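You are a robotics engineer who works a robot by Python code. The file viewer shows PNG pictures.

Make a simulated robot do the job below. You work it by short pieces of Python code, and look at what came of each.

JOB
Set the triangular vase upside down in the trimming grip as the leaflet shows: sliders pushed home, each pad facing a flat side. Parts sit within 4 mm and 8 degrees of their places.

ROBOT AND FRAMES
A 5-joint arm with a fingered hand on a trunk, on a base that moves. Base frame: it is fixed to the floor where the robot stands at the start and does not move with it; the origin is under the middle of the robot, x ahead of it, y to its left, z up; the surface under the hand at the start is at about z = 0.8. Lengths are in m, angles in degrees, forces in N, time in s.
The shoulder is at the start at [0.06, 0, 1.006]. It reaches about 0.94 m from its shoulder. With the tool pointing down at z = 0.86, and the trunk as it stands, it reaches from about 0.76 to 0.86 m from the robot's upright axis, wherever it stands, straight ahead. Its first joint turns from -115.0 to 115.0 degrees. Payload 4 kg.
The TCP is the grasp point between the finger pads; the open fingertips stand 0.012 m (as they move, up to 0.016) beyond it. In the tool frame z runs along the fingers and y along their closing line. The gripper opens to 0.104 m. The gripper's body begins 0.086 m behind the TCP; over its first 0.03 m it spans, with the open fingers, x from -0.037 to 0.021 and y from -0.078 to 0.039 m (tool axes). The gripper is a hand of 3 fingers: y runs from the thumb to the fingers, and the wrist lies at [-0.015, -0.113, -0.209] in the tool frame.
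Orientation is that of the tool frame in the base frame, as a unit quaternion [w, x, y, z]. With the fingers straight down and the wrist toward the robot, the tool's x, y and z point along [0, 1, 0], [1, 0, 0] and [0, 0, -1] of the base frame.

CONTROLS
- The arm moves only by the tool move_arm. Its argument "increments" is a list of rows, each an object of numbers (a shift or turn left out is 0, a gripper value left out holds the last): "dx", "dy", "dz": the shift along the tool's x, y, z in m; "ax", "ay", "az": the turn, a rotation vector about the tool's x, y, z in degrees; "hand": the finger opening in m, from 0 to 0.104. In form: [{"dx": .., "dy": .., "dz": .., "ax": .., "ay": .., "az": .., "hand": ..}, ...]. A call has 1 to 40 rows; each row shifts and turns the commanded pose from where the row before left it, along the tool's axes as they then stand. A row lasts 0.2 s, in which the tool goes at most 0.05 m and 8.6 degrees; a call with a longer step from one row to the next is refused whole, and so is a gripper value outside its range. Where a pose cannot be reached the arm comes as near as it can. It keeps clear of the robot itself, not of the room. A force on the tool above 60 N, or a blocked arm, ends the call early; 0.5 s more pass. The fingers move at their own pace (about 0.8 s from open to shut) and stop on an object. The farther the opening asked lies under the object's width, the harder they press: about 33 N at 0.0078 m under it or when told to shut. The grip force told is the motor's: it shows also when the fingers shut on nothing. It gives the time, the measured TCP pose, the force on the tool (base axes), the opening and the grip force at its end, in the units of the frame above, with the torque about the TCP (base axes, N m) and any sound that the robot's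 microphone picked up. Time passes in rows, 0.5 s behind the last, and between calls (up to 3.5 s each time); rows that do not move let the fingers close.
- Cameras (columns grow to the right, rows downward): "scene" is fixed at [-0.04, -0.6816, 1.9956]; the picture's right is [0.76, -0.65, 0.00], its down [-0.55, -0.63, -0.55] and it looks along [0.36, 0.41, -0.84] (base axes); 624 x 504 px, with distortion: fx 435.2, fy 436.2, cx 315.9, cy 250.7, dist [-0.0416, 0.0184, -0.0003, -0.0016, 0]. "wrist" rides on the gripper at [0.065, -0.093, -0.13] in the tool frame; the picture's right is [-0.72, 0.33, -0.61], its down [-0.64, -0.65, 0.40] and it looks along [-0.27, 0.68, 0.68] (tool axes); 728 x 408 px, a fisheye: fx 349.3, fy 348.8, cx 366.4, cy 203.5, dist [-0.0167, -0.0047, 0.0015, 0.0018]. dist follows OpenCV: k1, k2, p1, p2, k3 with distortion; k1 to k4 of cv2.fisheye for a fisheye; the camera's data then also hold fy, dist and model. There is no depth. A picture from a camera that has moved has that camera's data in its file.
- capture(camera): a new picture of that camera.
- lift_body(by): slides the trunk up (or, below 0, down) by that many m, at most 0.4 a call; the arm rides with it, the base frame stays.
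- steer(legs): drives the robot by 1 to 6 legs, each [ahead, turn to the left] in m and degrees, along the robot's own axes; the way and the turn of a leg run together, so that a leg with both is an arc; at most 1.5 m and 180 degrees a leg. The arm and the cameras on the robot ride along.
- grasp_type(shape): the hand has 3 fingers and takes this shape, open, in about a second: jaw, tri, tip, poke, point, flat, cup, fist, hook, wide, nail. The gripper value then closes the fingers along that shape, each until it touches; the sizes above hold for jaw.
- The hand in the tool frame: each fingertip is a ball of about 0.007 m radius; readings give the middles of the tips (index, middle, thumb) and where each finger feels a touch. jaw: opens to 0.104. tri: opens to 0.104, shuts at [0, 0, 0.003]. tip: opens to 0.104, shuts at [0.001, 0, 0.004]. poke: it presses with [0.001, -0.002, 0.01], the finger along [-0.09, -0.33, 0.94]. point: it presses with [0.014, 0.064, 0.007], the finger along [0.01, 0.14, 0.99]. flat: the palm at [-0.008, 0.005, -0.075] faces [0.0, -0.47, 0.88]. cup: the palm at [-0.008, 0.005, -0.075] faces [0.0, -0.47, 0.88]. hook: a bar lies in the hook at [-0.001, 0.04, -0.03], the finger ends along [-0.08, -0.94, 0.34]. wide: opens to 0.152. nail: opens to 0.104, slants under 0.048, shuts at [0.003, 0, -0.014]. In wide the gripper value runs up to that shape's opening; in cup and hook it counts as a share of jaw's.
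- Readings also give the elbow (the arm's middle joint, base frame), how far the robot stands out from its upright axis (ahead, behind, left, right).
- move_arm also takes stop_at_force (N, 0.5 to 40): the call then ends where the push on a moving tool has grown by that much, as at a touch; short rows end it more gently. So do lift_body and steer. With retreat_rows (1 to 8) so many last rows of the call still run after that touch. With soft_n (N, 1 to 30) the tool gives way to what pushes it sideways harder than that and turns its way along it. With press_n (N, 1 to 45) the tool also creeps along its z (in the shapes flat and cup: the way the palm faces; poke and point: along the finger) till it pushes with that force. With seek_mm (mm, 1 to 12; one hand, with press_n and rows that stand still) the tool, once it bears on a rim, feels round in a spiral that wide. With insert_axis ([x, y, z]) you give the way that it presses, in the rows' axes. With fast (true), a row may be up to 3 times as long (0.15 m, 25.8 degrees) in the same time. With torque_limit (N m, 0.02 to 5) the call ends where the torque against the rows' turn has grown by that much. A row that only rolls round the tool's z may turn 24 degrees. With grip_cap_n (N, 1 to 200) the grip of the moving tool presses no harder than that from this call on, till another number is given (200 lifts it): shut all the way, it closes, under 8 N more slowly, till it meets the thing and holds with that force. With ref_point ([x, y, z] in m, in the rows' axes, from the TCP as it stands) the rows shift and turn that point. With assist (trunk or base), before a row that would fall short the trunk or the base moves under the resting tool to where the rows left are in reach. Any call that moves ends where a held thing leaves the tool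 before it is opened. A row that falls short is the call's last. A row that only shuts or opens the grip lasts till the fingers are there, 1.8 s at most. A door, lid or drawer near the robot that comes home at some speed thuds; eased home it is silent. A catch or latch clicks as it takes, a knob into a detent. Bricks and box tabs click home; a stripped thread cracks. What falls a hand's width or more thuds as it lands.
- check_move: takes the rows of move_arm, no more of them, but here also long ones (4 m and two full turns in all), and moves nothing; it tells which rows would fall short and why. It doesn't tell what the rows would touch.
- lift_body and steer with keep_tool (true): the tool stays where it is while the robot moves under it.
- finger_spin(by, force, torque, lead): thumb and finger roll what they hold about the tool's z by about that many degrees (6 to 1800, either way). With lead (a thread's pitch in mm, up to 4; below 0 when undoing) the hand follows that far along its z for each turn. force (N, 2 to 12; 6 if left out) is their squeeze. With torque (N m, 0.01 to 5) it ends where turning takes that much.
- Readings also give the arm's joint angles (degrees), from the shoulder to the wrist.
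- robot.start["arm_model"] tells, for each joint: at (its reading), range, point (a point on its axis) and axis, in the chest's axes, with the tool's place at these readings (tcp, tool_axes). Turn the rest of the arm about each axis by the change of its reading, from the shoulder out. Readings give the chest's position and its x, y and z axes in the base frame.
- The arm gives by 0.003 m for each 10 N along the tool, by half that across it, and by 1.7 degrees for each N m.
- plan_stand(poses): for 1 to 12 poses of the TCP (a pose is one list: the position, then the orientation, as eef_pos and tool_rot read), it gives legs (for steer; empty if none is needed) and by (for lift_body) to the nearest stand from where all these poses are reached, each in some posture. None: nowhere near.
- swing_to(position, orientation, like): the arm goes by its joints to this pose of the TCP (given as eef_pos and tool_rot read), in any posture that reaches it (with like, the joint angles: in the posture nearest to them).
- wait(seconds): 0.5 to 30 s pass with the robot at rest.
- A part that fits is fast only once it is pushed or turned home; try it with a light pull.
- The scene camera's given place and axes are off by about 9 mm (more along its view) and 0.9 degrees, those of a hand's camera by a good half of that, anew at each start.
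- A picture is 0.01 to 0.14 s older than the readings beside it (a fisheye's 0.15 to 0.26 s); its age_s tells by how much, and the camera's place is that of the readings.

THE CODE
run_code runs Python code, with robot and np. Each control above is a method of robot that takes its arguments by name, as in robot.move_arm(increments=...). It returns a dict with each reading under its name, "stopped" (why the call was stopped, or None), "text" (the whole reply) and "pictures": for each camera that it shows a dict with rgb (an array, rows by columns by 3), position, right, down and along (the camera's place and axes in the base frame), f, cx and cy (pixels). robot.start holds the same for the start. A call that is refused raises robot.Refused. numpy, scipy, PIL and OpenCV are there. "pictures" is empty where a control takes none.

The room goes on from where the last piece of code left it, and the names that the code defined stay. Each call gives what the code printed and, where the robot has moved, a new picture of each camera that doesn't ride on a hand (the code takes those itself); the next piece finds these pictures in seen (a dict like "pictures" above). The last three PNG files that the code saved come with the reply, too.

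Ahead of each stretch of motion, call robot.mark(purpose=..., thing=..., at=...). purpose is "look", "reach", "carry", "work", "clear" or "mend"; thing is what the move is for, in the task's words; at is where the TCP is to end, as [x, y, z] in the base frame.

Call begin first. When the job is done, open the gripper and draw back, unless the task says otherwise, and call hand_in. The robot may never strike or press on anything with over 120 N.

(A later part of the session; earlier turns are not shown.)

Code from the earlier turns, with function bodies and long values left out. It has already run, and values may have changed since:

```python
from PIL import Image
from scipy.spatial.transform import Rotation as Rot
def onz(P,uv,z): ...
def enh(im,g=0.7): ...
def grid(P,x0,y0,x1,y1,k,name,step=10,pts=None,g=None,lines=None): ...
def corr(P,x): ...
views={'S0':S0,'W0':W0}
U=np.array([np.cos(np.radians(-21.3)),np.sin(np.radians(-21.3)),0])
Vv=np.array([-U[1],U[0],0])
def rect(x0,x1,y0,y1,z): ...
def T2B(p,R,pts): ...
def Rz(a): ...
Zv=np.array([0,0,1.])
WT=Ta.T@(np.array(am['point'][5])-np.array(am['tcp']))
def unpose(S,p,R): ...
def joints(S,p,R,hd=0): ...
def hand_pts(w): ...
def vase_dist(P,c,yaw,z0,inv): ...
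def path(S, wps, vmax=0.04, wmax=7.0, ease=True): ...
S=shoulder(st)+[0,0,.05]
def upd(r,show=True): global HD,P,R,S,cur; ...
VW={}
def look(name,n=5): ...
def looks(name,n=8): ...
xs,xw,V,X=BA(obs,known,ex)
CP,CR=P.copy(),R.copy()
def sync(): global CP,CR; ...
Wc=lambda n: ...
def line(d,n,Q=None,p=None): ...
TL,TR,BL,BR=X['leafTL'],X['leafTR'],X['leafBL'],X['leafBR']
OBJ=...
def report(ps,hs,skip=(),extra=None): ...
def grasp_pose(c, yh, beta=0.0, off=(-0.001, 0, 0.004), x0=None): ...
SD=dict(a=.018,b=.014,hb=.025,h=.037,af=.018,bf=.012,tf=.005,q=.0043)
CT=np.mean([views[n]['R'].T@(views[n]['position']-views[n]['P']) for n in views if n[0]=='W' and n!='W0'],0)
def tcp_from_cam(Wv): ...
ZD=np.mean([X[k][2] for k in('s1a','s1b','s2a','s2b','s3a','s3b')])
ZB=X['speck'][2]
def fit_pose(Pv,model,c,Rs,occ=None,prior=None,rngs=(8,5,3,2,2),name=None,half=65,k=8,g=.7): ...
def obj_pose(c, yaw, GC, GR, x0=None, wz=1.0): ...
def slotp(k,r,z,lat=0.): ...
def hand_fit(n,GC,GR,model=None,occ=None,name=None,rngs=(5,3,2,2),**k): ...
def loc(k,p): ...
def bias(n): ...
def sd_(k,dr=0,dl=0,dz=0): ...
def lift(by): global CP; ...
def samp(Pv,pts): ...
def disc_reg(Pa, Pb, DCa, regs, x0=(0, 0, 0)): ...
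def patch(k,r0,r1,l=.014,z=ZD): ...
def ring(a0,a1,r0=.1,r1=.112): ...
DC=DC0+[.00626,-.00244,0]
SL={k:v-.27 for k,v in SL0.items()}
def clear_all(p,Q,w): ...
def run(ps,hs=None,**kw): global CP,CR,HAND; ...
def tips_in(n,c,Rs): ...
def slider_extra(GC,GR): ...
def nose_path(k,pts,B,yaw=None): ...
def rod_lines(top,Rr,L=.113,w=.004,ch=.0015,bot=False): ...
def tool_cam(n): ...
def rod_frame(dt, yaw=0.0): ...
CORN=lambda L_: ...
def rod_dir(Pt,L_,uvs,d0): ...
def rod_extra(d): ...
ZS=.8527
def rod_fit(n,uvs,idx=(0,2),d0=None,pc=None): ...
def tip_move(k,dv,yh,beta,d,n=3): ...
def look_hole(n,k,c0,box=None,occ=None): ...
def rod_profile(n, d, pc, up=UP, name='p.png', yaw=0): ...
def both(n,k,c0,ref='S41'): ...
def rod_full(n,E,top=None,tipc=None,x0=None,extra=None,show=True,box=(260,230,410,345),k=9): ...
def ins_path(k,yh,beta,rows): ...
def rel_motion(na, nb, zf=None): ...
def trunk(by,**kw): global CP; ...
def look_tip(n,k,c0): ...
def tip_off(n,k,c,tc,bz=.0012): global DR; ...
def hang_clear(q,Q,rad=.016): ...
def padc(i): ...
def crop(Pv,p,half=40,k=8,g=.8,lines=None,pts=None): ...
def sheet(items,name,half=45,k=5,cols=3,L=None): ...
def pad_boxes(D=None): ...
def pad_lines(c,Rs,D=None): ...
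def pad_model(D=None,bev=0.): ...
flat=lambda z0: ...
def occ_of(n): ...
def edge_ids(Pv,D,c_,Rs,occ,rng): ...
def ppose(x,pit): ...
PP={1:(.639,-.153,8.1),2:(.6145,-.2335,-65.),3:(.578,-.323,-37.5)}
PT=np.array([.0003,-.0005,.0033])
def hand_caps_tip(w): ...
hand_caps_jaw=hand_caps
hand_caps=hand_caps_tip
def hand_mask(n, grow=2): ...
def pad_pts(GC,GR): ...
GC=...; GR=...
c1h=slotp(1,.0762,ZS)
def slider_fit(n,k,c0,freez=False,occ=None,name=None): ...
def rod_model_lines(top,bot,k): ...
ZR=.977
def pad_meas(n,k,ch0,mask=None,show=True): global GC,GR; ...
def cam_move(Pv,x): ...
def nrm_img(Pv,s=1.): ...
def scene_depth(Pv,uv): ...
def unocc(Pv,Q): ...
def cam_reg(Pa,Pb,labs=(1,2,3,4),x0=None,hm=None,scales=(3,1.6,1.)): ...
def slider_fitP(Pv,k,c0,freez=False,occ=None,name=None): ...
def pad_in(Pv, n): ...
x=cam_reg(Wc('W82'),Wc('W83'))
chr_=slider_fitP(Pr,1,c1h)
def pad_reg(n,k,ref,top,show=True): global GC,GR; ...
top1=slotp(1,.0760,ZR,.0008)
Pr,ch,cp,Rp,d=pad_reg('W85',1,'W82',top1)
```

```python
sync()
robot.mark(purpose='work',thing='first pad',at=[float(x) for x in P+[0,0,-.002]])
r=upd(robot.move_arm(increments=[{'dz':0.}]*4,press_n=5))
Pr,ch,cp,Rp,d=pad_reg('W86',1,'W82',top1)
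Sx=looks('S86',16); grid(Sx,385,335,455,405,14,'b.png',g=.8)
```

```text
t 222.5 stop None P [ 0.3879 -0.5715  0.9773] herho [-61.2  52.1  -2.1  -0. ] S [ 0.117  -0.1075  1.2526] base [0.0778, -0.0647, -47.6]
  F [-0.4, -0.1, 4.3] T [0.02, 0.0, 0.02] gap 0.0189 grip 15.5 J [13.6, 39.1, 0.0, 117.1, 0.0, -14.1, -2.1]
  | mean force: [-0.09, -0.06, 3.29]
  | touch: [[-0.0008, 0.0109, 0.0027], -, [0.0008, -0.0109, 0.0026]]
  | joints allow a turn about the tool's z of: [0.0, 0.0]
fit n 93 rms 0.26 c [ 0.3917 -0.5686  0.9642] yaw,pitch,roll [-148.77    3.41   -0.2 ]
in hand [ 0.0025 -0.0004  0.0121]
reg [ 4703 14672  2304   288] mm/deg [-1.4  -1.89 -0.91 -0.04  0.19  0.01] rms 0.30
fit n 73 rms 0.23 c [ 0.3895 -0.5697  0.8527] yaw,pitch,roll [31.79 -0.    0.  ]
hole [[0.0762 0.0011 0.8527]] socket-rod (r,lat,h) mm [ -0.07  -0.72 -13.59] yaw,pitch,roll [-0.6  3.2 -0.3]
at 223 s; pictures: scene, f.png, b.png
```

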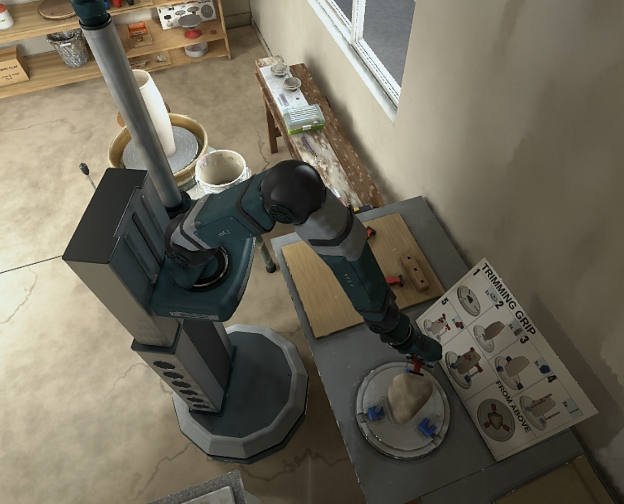

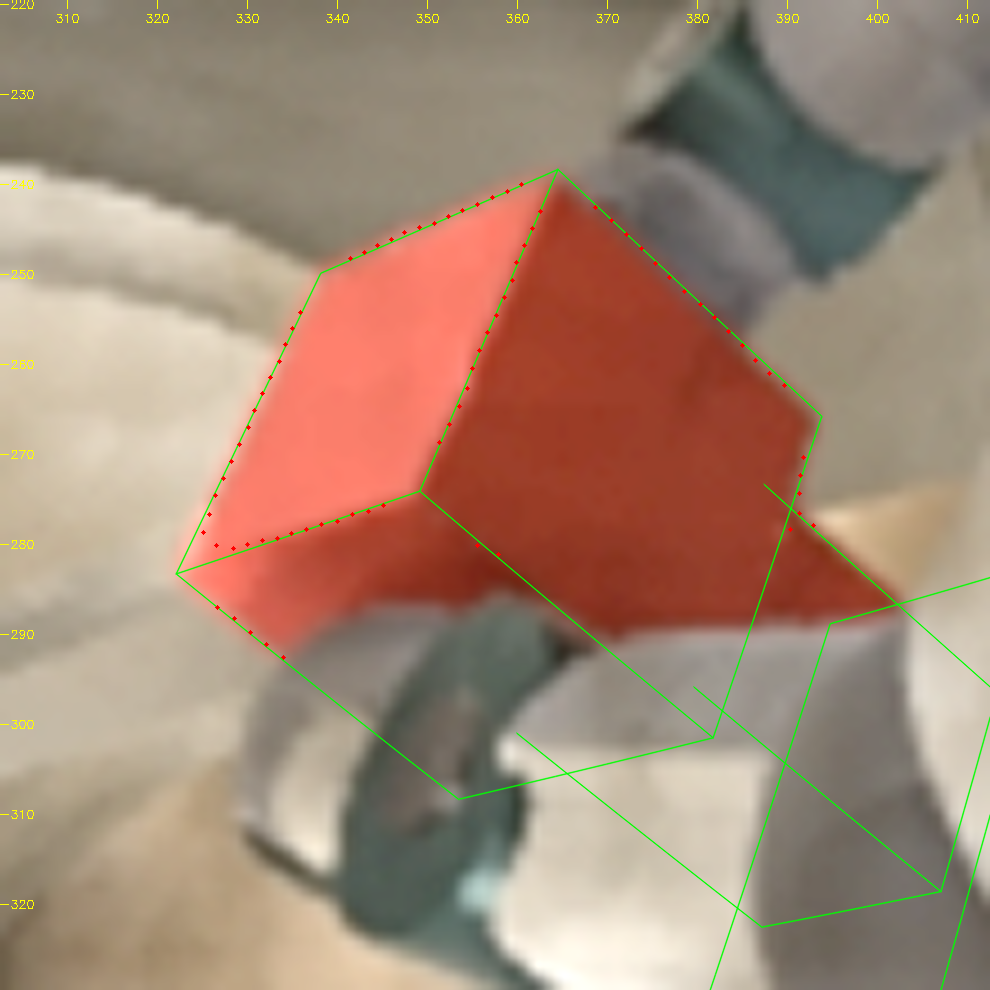

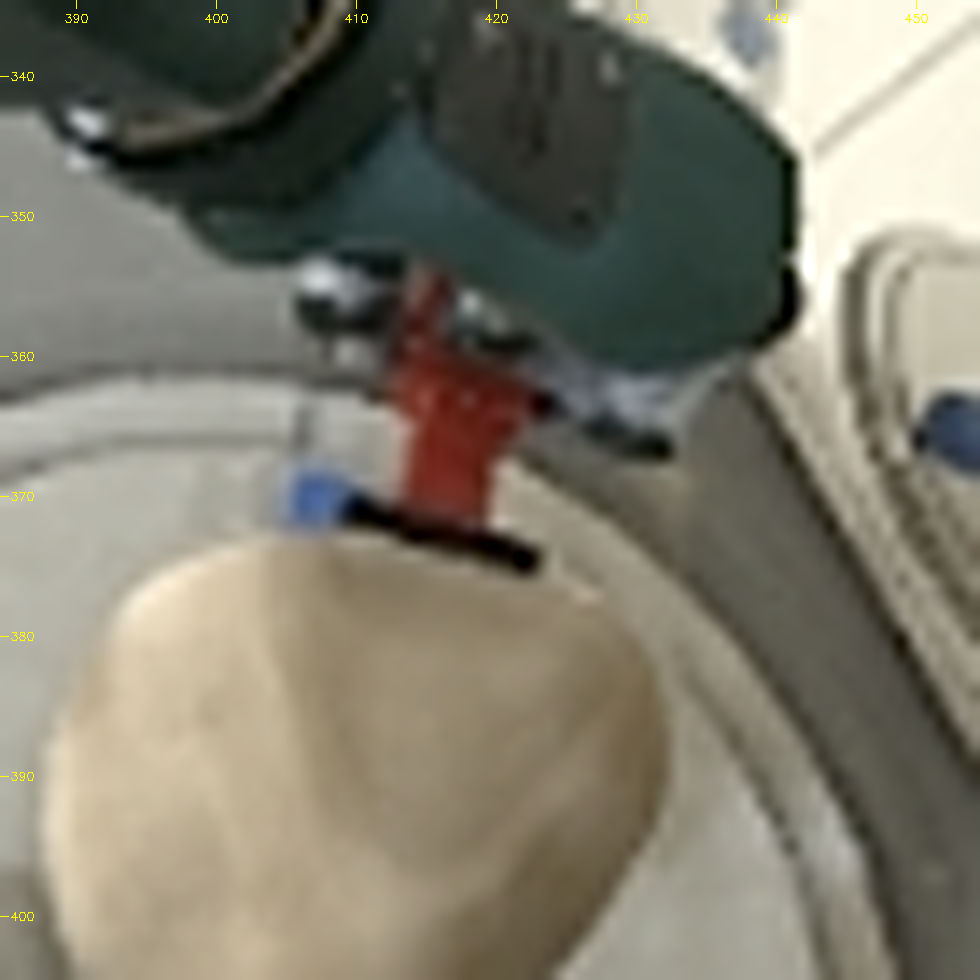

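```python
ZP=ZR-.0138
OBJ.pop('P2'); OBJ['Q1']=(slotp(1,.076,ZP+.01),slotp(1,.046,ZP+.01),.017)
def clr(p,Q,w,caps):
    global hand_caps
    old=hand_caps; hand_caps=caps; HP,HR=hand_pts(w); hand_caps=old; H_=T2B(p,Q,HP); d=vase_dist(H_,DC,91.8,ZD,True)-HR; i=d.argmin(); return round(d[i]*1e3,1),HP[i].round(3)
R3=Rz(SL[3]+180); c3=slotp(3,.076,ZP)
for nm,th,fi,caps,off,w in[('A',(.0164,.0126),(-.0166,.001),hand_caps_tip,PT,.024),('B',(.0164,.0126),(-.0106,-.0106),hand_caps_jaw,np.array([-.001,-.0005,.0035]),.025)]:
    th=np.array(th); fi=np.array(fi); ang=np.degrees(np.arctan2(*(fi-th)[::-1]))+(0 if nm=='A' else 4)
    for beta in(0,5,10,15):
        g,Q=grasp_pose(c3+R3@np.r_[(th+fi)/2,.011],SL[3]+180+ang,beta,off,[50,-20])
        cam=g[:3]+Q@CT
        print(nm,beta,'y',round(SL[3]+180+ang,1),g.round(3),'shut',clr(g[:3],Q,w,caps),'open',clr(g[:3],Q,w+.012,caps)[0],'cam',loc(3,cam).round(3),joints(S,g[:3],Q,HD)[0].round())
Image.fromarray(np.vstack([np.hstack([views[a]['rgb'],views[b]['rgb']]) for a,b in[('W51','W56'),('W57','W58')]])).save('a.png')
```

```text
A 0 y -68.8 [ 0.321 -0.688  0.978 52.938 -3.759] shut (np.float64(10.6), array([ 0.  , -0.03, -0.05])) open 8.5 cam [[-0.034  0.03   1.105]] [24. 46. 99. -3. -4.]
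A 5 y -68.8 [ 0.321 -0.688  0.977 57.945 -3.746] shut (np.float64(15.5), array([ 0.  , -0.03, -0.05])) open 13.5 cam [[-0.023  0.033  1.113]] [24. 47. 95.  5. -4.]
A 10 y -68.8 [ 0.321 -0.688  0.977 62.953 -3.706] shut (np.float64(19.8), array([ 0.   , -0.019,  0.003])) open 14.3 cam [[-0.011  0.036  1.12 ]] [24. 49. 90. 14. -4.]
A 15 y -68.8 [ 0.321 -0.688  0.977 67.961 -3.64 ] shut (np.float64(20.4), array([ 0.   , -0.019,  0.003])) open 15.1 cam [[0.002 0.04  1.126]] [24. 51. 85. 22. -4.]
B 0 y -43.5 [  0.329  -0.683   0.977  48.096 -32.875] shut (np.float64(0.3), array([ 0.  , -0.03, -0.05])) open -1.4 cam [[-0.07   0.013  1.075]] [ 22.  46. 103. -11. -33.]
B 5 y -43.5 [  0.329  -0.683   0.977  53.683 -32.746] shut (np.float64(5.3), array([ 0.  , -0.03, -0.05])) open 3.7 cam [[-0.06   0.017  1.087]] [ 22.  46.  99.  -2. -33.]
B 10 y -43.5 [  0.329  -0.683   0.977  59.334 -32.358] shut (np.float64(10.8), array([ 0.  , -0.03, -0.05])) open 9.4 cam [[-0.049  0.021  1.099]] [ 22.  48.  94.   8. -32.]
B 15 y -43.5 [  0.329  -0.683   0.977  65.029 -31.718] shut (np.float64(16.6), array([ 0.  , -0.03, -0.05])) open 15.3 cam [[-0.036  0.026  1.109]] [ 22.  50.  88.  17. -32.]
at 223 s; pictures: a.png
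```

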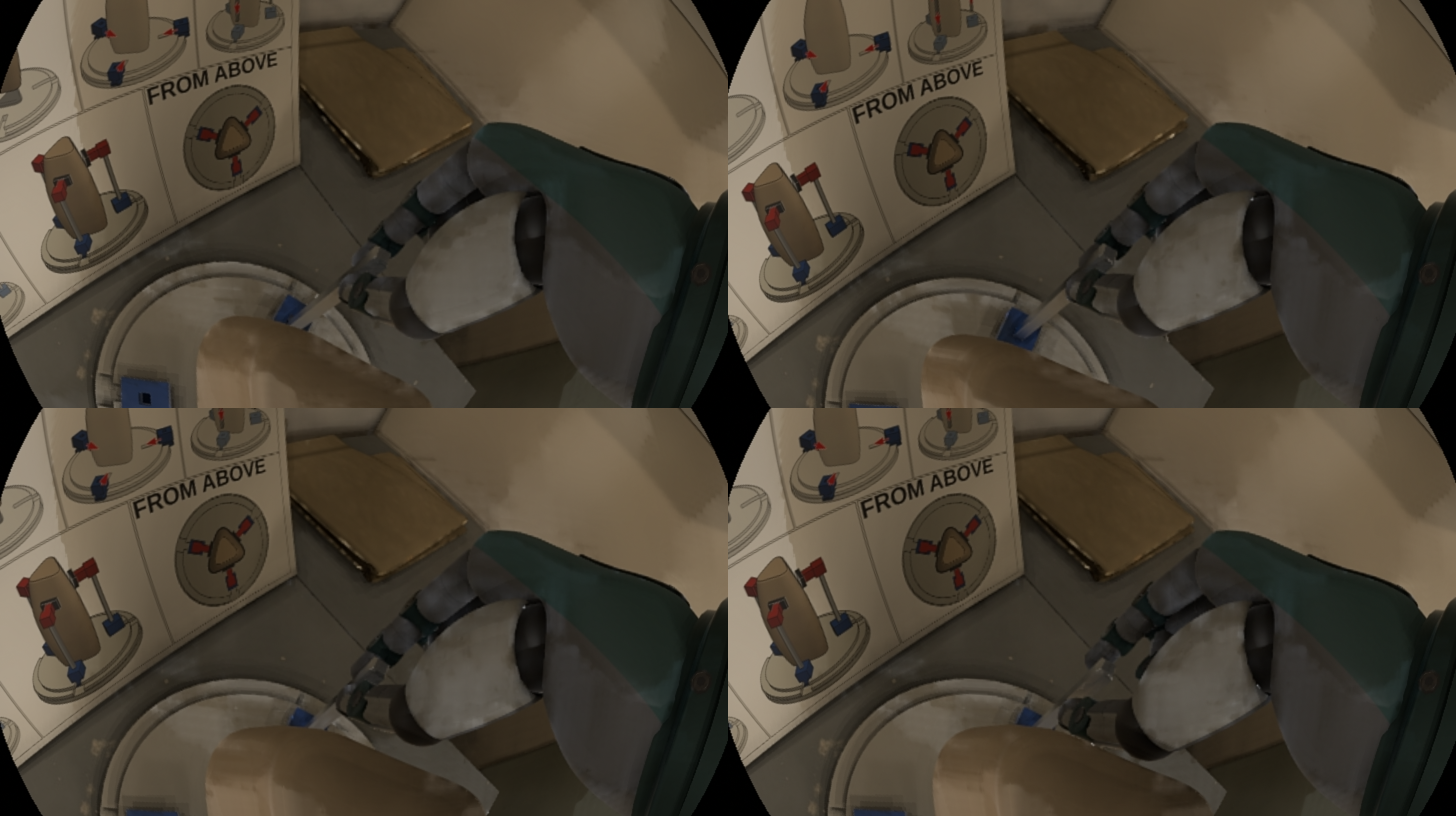

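```python
Sx=corr(VW['S78'],xs); grid(Sx,330,130,624,504,3,'a.png',step=20,g=.8)
for px in[(420,197),(440,232),(463,272),(555,428),(400,213),(443,291)]:
    q=onz(Sx,np.array([px],float),.8005)[0]; print(px,q.round(3),'u,v',round(q@U,3),round(q@Vv,3))
print('TL u,v',TL@U,TL@Vv,'BL',BL@U,BL@Vv)
Image.fromarray(np.vstack([np.hstack([enh(views[a]['rgb'],.8),enh(views[b]['rgb'],.8)]) for a,b in[('W41','W68'),('W24','W32')]])).save('b.png')
```

```text
(420, 197) [ 0.928 -0.153  0.8  ] u,v 0.92 0.195
(440, 232) [ 0.859 -0.302  0.8  ] u,v 0.91 0.031
(463, 272) [ 0.791 -0.454  0.8  ] u,v 0.902 -0.136
(555, 428) [ 0.59  -0.918  0.8  ] u,v 0.883 -0.641
(400, 213) [ 0.818 -0.155  0.8  ] u,v 0.819 0.153
(443, 291) [ 0.688 -0.455  0.8  ] u,v 0.806 -0.174
TL u,v 0.8300128058385278 -0.22851918138948624 BL 0.6813629825477928 -0.23446025447336602
at 223 s; pictures: a.png, b.png
```

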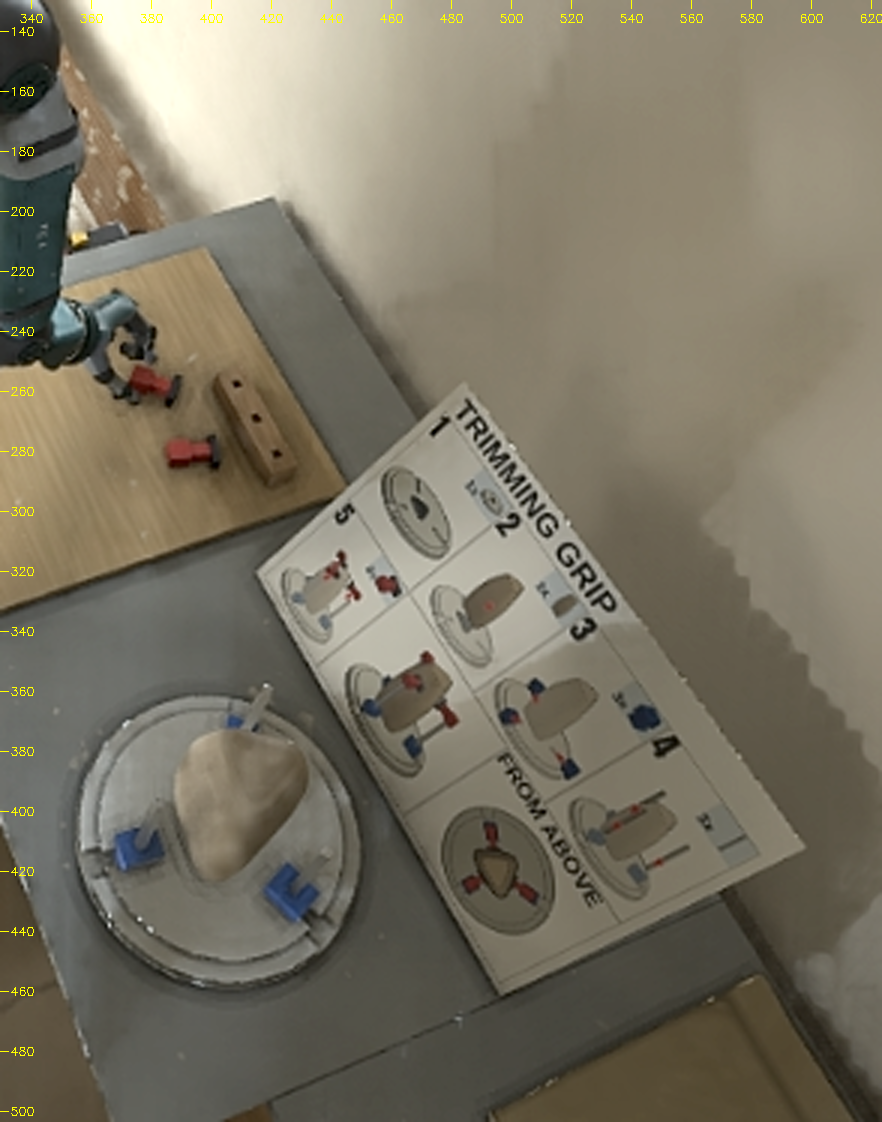

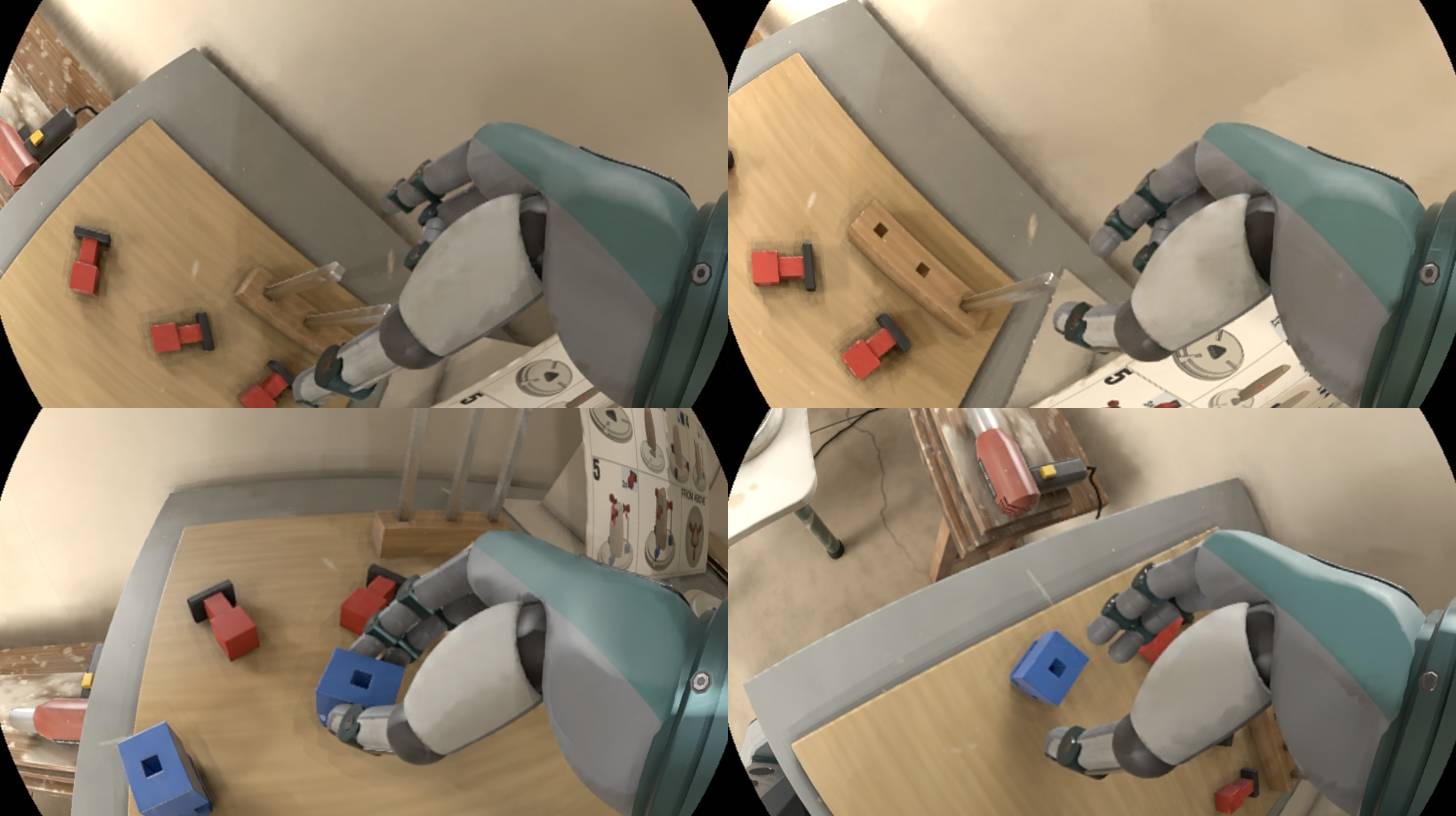

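```python
sync()
OBL=19.; THN=np.array([.0165,.0128]); MID=THN-np.array([np.cos(np.radians(OBL)),np.sin(np.radians(OBL))])*.0175
R3b=Rz(PP[3][2]); c3b=np.r_[PP[3][:2],ZB]
g3,Q3=grasp_pose(c3b+R3b@np.r_[MID,.011],PP[3][2]+180+OBL,2,PT,[125,166]); print(g3,joints(S,g3[:3],Q3,HD)[0],'wrist u',(g3[:3]+Q3@WT)@U)
GCp=Q3.T@(c3b-g3[:3]); GRp=Q3.T@R3b
gp,Qp,err=obj_pose(c3,SL[3]+180,GCp,GRp,[53,-4]); print(gp,err,clr(gp[:3],Qp,.024,hand_caps_tip))
h,e,rho,_=unpose(S,CP,CR)
hov=g3.copy(); hov[:3]+=R3b@[0,.002,.03]
wps=[[*CP,e,rho,.038],[*(CP+sd_(1,.003,0,.03)),e,rho,.038],[*(CP+[.03,.06,.045]),e+8,rho+20,.038],[.49,-.38,.975,90,85,.038],[.565,-.325,.895,117,150,.038],[*hov,.038]]
ps,hs=path(S,wps,vmax=.04,wmax=8.)
ok=report(ps,hs,skip=('P3',))
print([round(((q+Q@WT)@U),3) for q,Q in ps][-8:])
```

```text
[  0.5817  -0.317    0.8251 125.1283 174.4085] [-24.6301  81.315   54.5054  79.3112 174.4085] wrist u 0.7629619479813132
[ 0.3206 -0.6877  0.9774 54.8855 -4.0726] [ 0.2725 -0.8304  0.5658] (np.float64(12.5), array([ 0.  , -0.03, -0.05]))
23 [('Q1', 5), ('Q1', 20), ('Q1', 28), ('Q1', 41), ('Q1', 56), ('Q1', 66), ('Q1', 76), ('Q1', 85), ('Q1', 95), ('Q1', 104), ('Q1', 113), ('Q1', 123), ('floor', 128), ('floor', 119), ('floor', 110), ('leaf', 99), ('leaf', 86), ('leaf', 76), ('leaf', 70), ('floor', 59), ('floor', 47), ('floor', 37), ('floor', 33)]
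J min [-25.  29.  58. -12.  -2.] max [ 14.  77. 120.  80. 174.]
would fall short: row 23 (row 23: joint 5 at its end (1 is at the shoulder); short by 0.003 m and 2.0 degrees; no clear posture reaches the last pose from here; with assist the robot looks for a place from which the rows are in reach)
[np.float64(0.654), np.float64(0.675), np.float64(0.695), np.float64(0.713), np.float64(0.731), np.float64(0.747), np.float64(0.758), np.float64(0.763)]
at 223 s; pictures: scene
```

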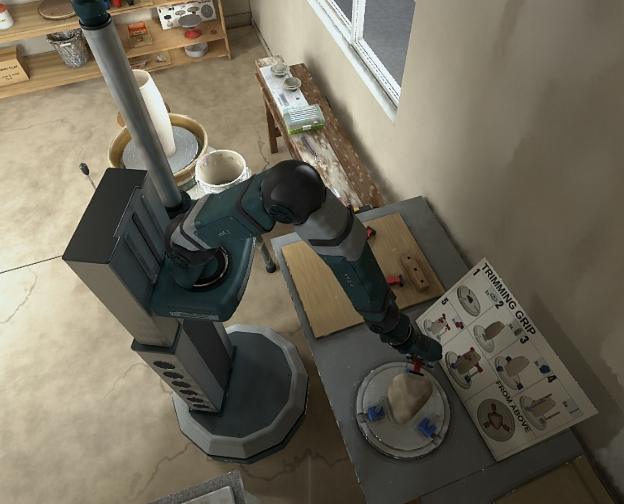

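```python
OBL=20.7; THN=np.array([.0172,.0135]); MID=THN-np.array([np.cos(np.radians(OBL)),np.sin(np.radians(OBL))])*.0186
g3,Q3=grasp_pose(c3b+R3b@np.r_[MID,.011],PP[3][2]+180+OBL,2,PT,[125,166]); print(g3)
hov=g3.copy(); hov[:3]+=R3b@[0,.0015,.026]
h,e,rho,_=unpose(S,CP,CR)
wps=[[*CP,e,rho,.036],[*(CP+sd_(1,.003,0,.03)),e,rho,.036],[*(CP+[.03,.06,.045]),e+8,rho+20,.036],[.49,-.38,.975,90,85,.035],[.565,-.325,.895,117,150,.034],[*hov,.034]]
ps,hs=path(S,wps,vmax=.04,wmax=8.)
ps=[(CP,CR)]+ps; hs=[.036]+hs
ok=report(ps,hs,skip=('P3',))
if ok:
    robot.mark(purpose='clear',thing='first pad',at=[float(x) for x in ps[3][0]])
    r=run(ps[:1],hs[:1])
    robot.mark(purpose='reach',thing='second pad',at=[float(x) for x in g3[:3]])
    r=run(ps[1:],hs[1:])
    Wp=look('W87',8); Image.fromarray(Wp['rgb']).resize((1456,816),Image.LANCZOS).save('a.png')
    Sx=looks('S87',16); grid(Sx,350,345,460,465,8,'b.png',g=.8)
```

```text
[  0.5815  -0.3172   0.8251 125.2586 172.0268]
24 [('Q1', 0), ('Q1', 4), ('Q1', 19), ('Q1', 27), ('Q1', 41), ('Q1', 56), ('Q1', 66), ('Q1', 76), ('Q1', 85), ('Q1', 94), ('Q1', 103), ('Q1', 112), ('Q1', 122), ('floor', 131), ('floor', 122), ('floor', 113), ('leaf', 102), ('leaf', 90), ('leaf', 79), ('leaf', 71), ('floor', 61), ('floor', 46), ('floor', 34), ('floor', 29)]
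J min [-25.  29.  58. -14.  -2.] max [ 14.  77. 120.  80. 172.]
every row is in reach
t 224.4 stop None P [ 0.3879 -0.5715  0.9772] herho [-61.2  52.1  -2.1   0. ] S [ 0.1172 -0.1078  1.2526] base [0.0778, -0.0647, -47.6]
  F [-0.2, -0.3, -0.3] T [0.02, 0.03, 0.0] gap 0.0373 grip 0.1 J [13.6, 39.0, 0.0, 117.1, 0.0, -14.0, -2.0]
  | mean force: [-0.15, 0.03, 0.69]
  | joints allow a turn about the tool's z of: [0.0, 0.0]
  off aim mm [ 0.   0.  -0.1] deg [0. 0. 0.]
t 229.5 stop None P [ 0.5823 -0.3155  0.8498] herho [-22.9 125.  172.4  -0. ] S [ 0.1173 -0.1076  1.2526] base [0.0777, -0.0647, -47.6]
  F [0.3, 0.1, 0.8] T [0.02, 0.0, 0.0] gap 0.0342 grip 0.1 J [-24.6, 77.3, 0.0, 58.5, 0.0, 79.2, 172.3]
  | joints allow a turn about the tool's z of: [0.0, 0.0]
  off aim mm [-0.1  0.5 -1.3] deg [-0.3  -0.14 -0.22]
at 229 s; pictures: scene, a.png, b.png
```

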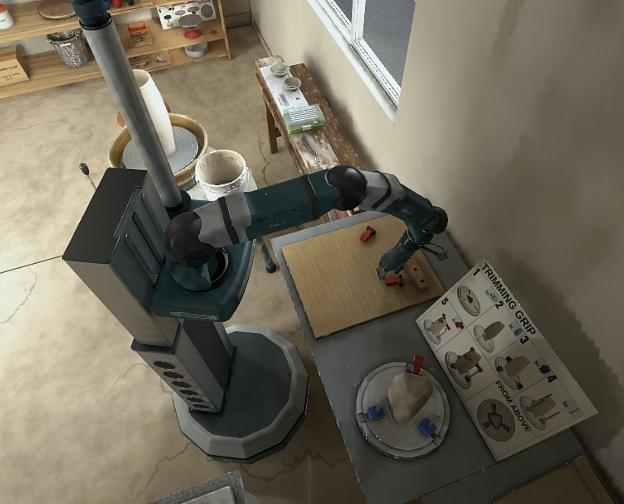

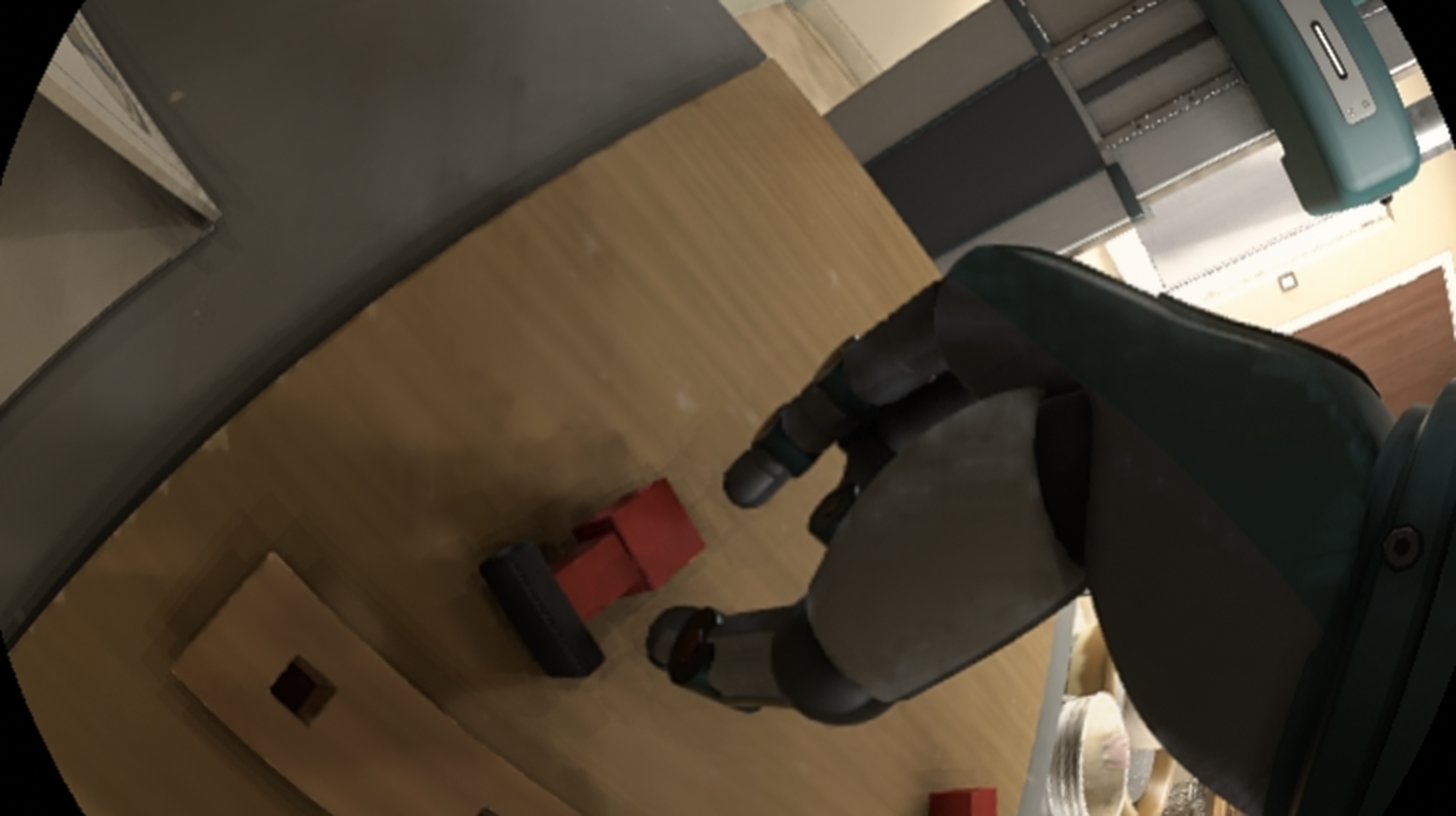

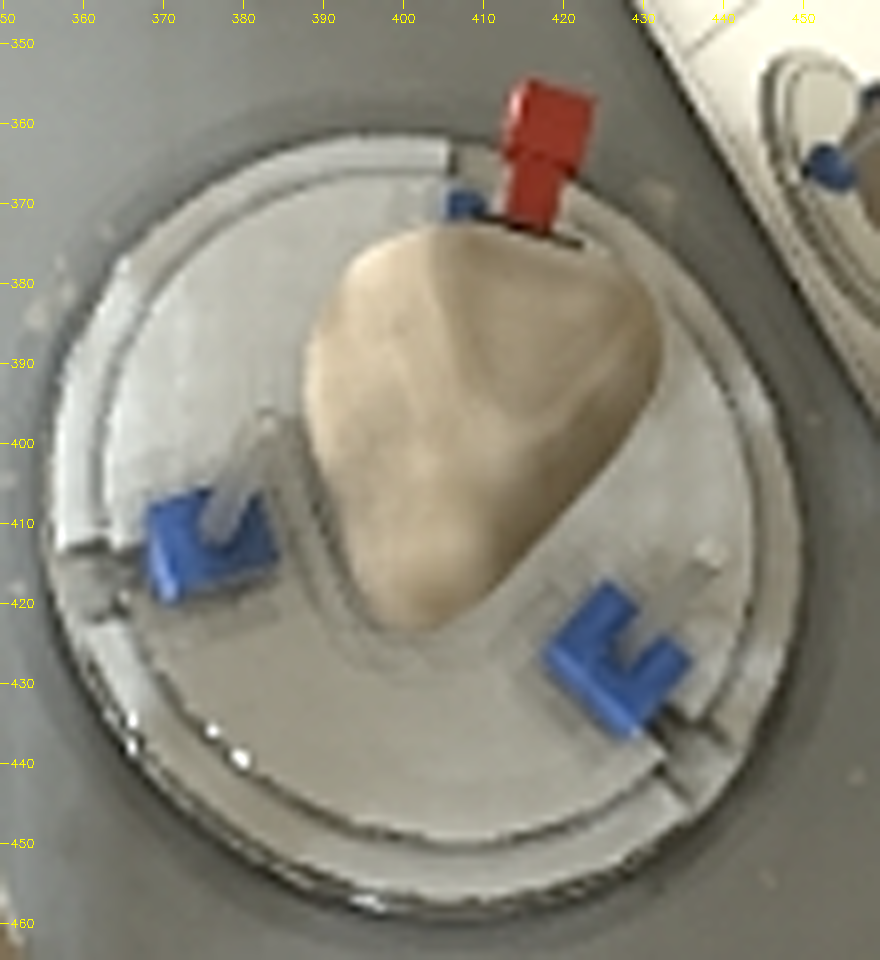

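```python
onb=lambda s=2e-3,t=.005:(lambda c,R:np.r_[(c[2]-ZB)/s,Rot.from_matrix(R).as_euler('ZYX')[1:]/t])
c3m,R3m=fit_pose(Wc('W87'),pad_model(),c3b,R3b,None,prior=onb(),rngs=(8,6,4,3,2,2),name='f.png',half=70,k=7)
print(tips_in('W87',c3m,R3m))
c3n,R3n=fit_pose(Wc('W87'),pad_model(),c3m,R3m,None,prior=onb(1e-4),rngs=(3,2,2))
print(tips_in('W87',c3n,R3n), bias('W87'))
```

```text
fit n 245 rms 0.41 c [ 0.5794 -0.3241  0.8117] yaw,pitch,roll [-38.29   0.13  -0.12]
[[-25.4   2.2  31.5]
 [ -2.9  16.3  84.6]
 [ 21.4  20.2  34.3]]
fit n 240 rms 0.41 c [ 0.5791 -0.3237  0.8108] yaw,pitch,roll [-37.83   0.18  -0.17]
[[-24.9   2.3  32.5]
 [ -2.3  16.1  85.6]
 [ 22.   19.9  35.3]] [-0.0019 -0.0016  0.0025]
at 229 s; pictures: f.png
```

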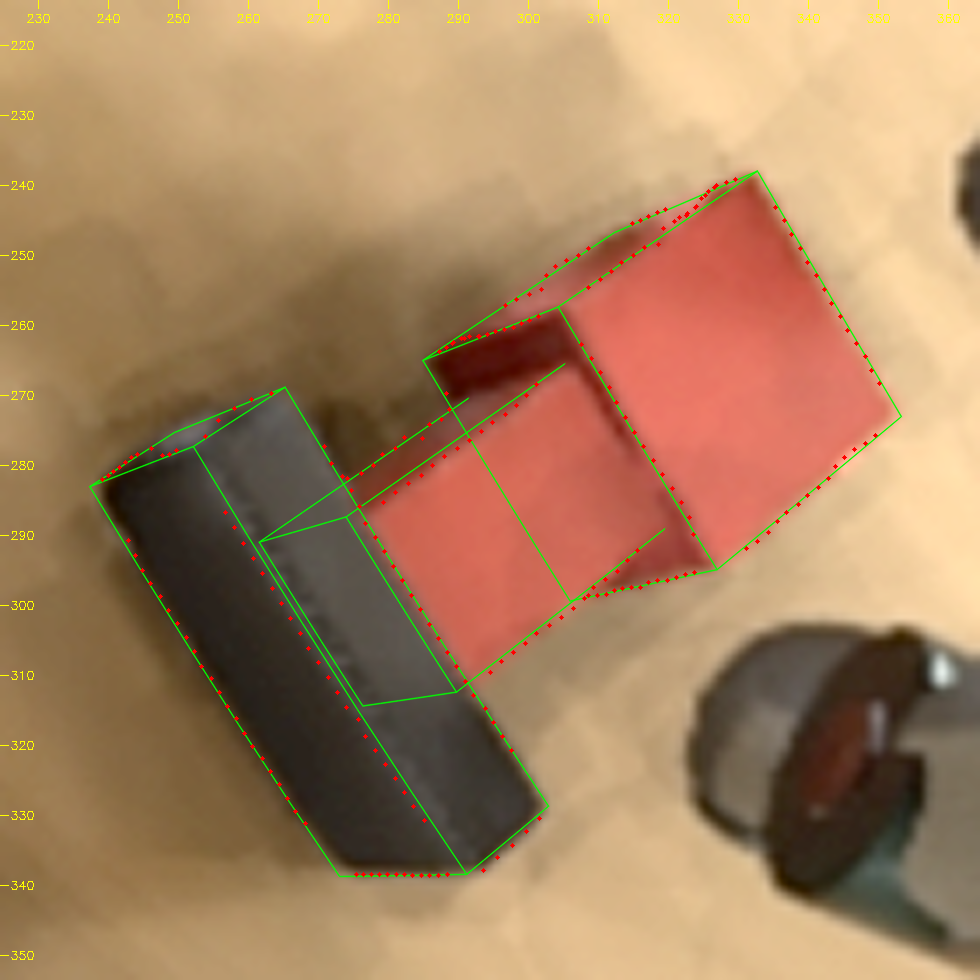

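```python
def ball(Pt,c,r):
    d=c-Pt['position']; d/=np.linalg.norm(d); a=np.cross(d,[0,0,1.]); a/=np.linalg.norm(a); b=np.cross(d,a); t=np.linspace(0,2*np.pi,25)
    return c+r*(np.outer(np.cos(t),a)+np.outer(np.sin(t),b))
ims=[]
for n in('W87','W78'):
    Pt=tool_cam(n); T=views[n]['tips']; print(T)
    ims.append(np.hstack([crop(Pt,T[i],28,10,g=.7,lines=[ball(Pt,T[i],.007)]) for i in(0,2)]))
Image.fromarray(np.vstack(ims)).save('a.png')
```

```text
[[-0.0004  0.0248  0.0043]
 [-0.0092 -0.0035 -0.0471]
 [ 0.     -0.0254  0.0036]]
[[-0.0004  0.0279  0.0038]
 [-0.0086 -0.0034 -0.0473]
 [ 0.     -0.0275  0.003 ]]
at 229 s; pictures: a.png
```

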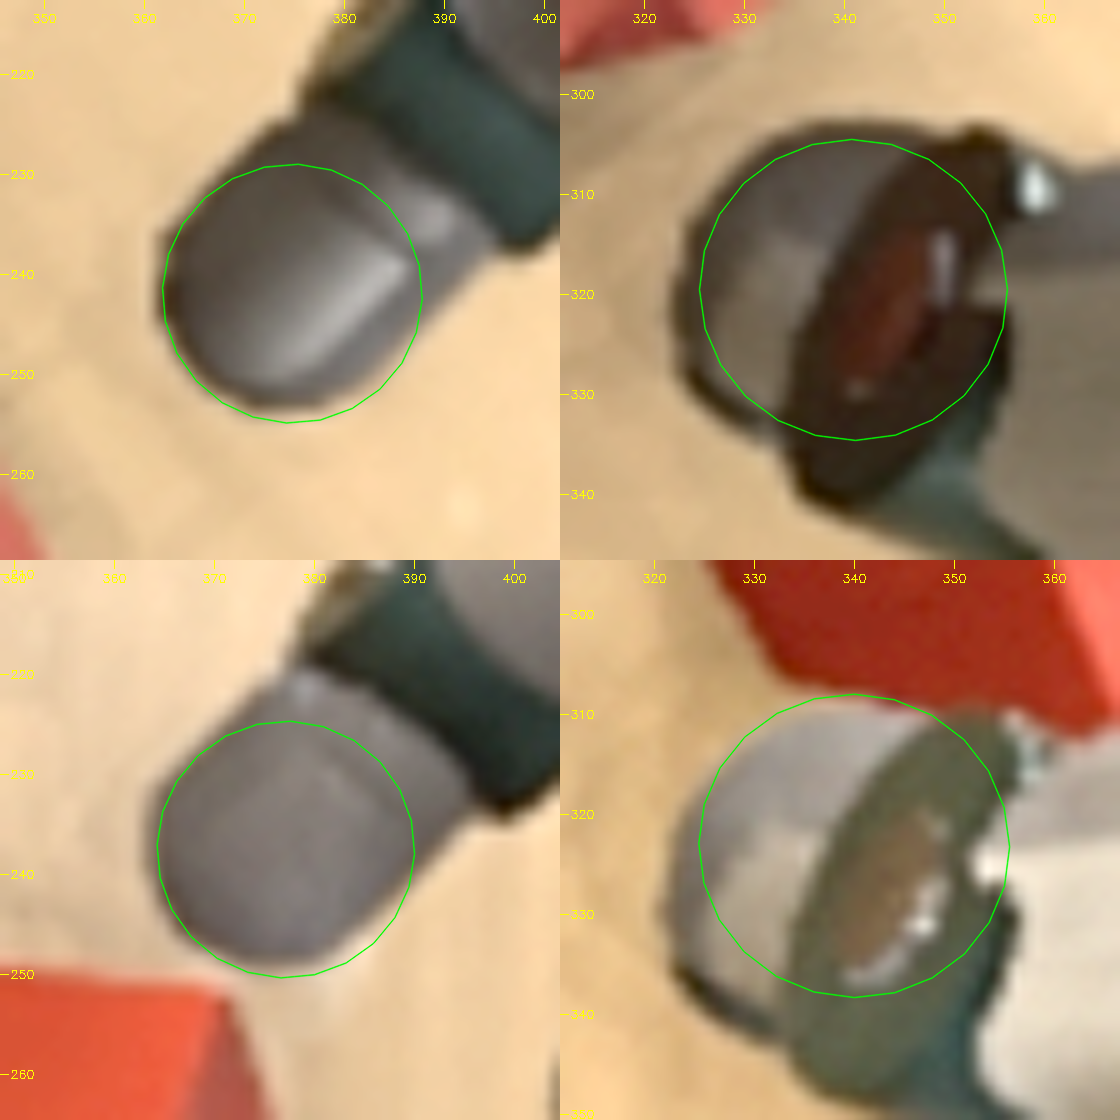

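```python
ps=line(R3n@np.array([.0006,-.0026,-.023]),4)
r=run(ps,stop_at_force=3)
look('W88',8)
c3m,R3m=fit_pose(Wc('W88'),pad_model(),c3n,R3n,hand_mask('W88'),prior=onb(1e-3),rngs=(6,4,3,2,2),name='f.png',half=70,k=7)
print(tips_in('W88',c3m,R3m))
```

```text
t 231.2 stop stopped in row 4: the force on the tool changed by as much as was asked; the commanded pose now lies on the row's line, as far along as the tool got P [ 0.5817 -0.3176  0.8252] herho [-23.2 125.  172.1  -0. ] S [ 0.1174 -0.1077  1.2526] base [0.0778, -0.0647, -47.6]
  F [0.7, 0.6, -0.3] T [0.01, 0.02, -0.01] gap 0.037 grip 0.1 J [-24.3, 81.0, 0.0, 55.0, 0.0, 79.0, 172.0]
  | joints allow a turn about the tool's z of: [0.0, 0.0]
  | stopped in row 4: the force on the tool changed by as much as was asked; the commanded pose now lies on the row's line, as far along as the tool got
  off aim mm [ 0.5  0.8 -2.9] deg [-0.15 -0.17  0.09]
fit n 212 rms 0.38 c [ 0.5777 -0.3235  0.8117] yaw,pitch,roll [-39.46   0.18  -0.06]
[[-22.4   0.   10.4]
 [ -1.1  14.5  62.1]
 [ 23.   19.   11.8]]
at 231 s; pictures: scene, f.png
```

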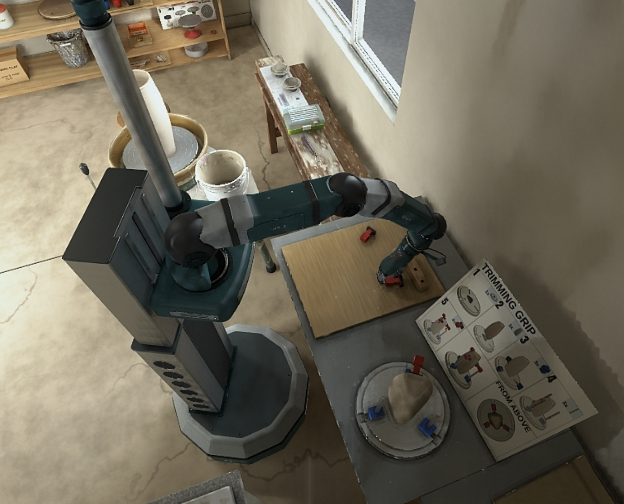

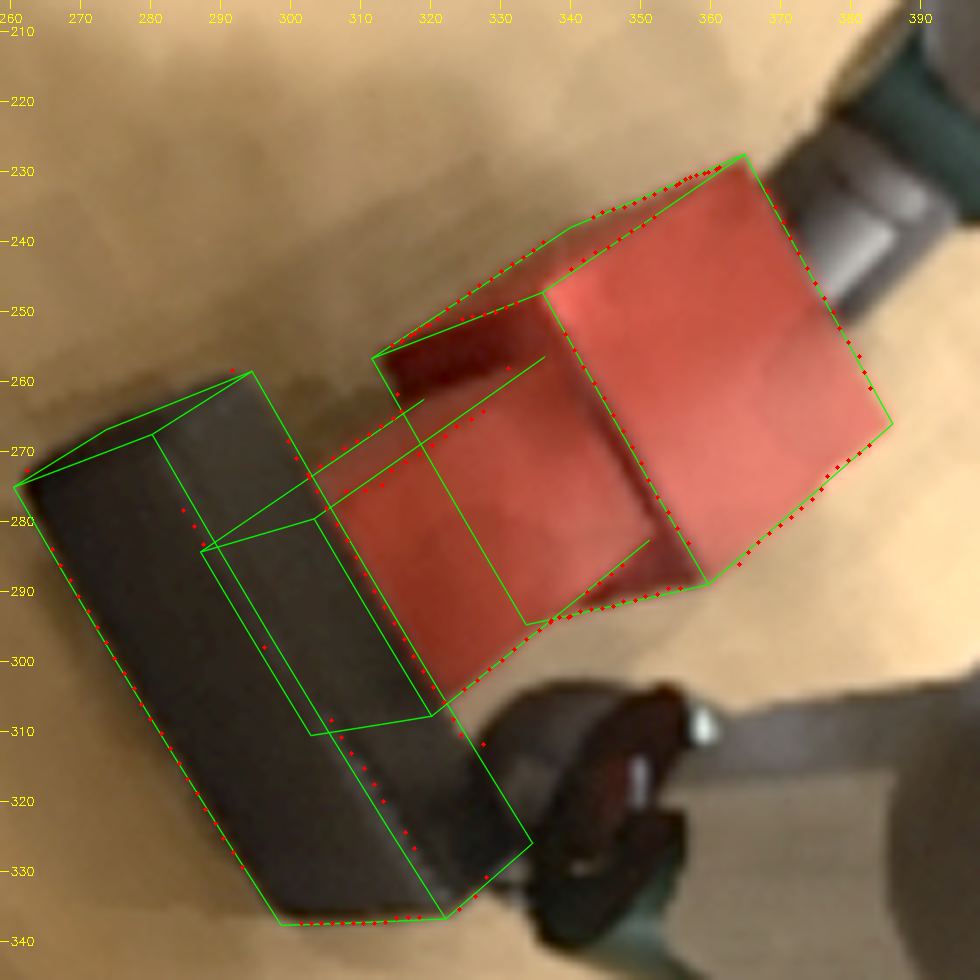

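```python
ps=line(R3m@np.array([-.002,-.0037,0]),2)
r=run(ps+[ps[-1]],[.032,.028,0.],grip_cap_n=3)
look('W89',8)
c3m,R3m=fit_pose(Wc('W89'),pad_model(),c3m,R3m,hand_mask('W89'),prior=onb(1e-3,.02),rngs=(8,6,4,3,2,2),name='f.png',half=70,k=7)
print(tips_in('W89',c3m,R3m))
```

```text
t 233.3 stop None P [ 0.5774 -0.3186  0.8268] herho [-23.5 125.  172.1   0.1] S [ 0.1173 -0.1077  1.2526] base [0.0778, -0.0647, -47.6]
  F [-0.5, 0.3, 0.3] T [0.01, 0.03, -0.02] gap 0.0239 grip 3.0 J [-23.9, 80.4, 0.0, 56.3, 0.0, 78.3, 172.1]
  | touch: [[0.0026, 0.0132, 0.0042], -, [0.0025, -0.011, 0.0022]]
  | joints allow a turn about the tool's z of: [0.0, 0.0]
  off aim mm [-0.4  0.6  1.6] deg [ 0.06 -0.07 -0.04]
fit n 209 rms 0.38 c [ 0.574  -0.3253  0.812 ] yaw,pitch,roll [-38.07   0.02  -0.11]
[[-15.6   1.6   9.6]
 [  0.8  13.3  66.7]
 [ 16.4  14.5  11.7]]
at 233 s; pictures: scene, f.png
```

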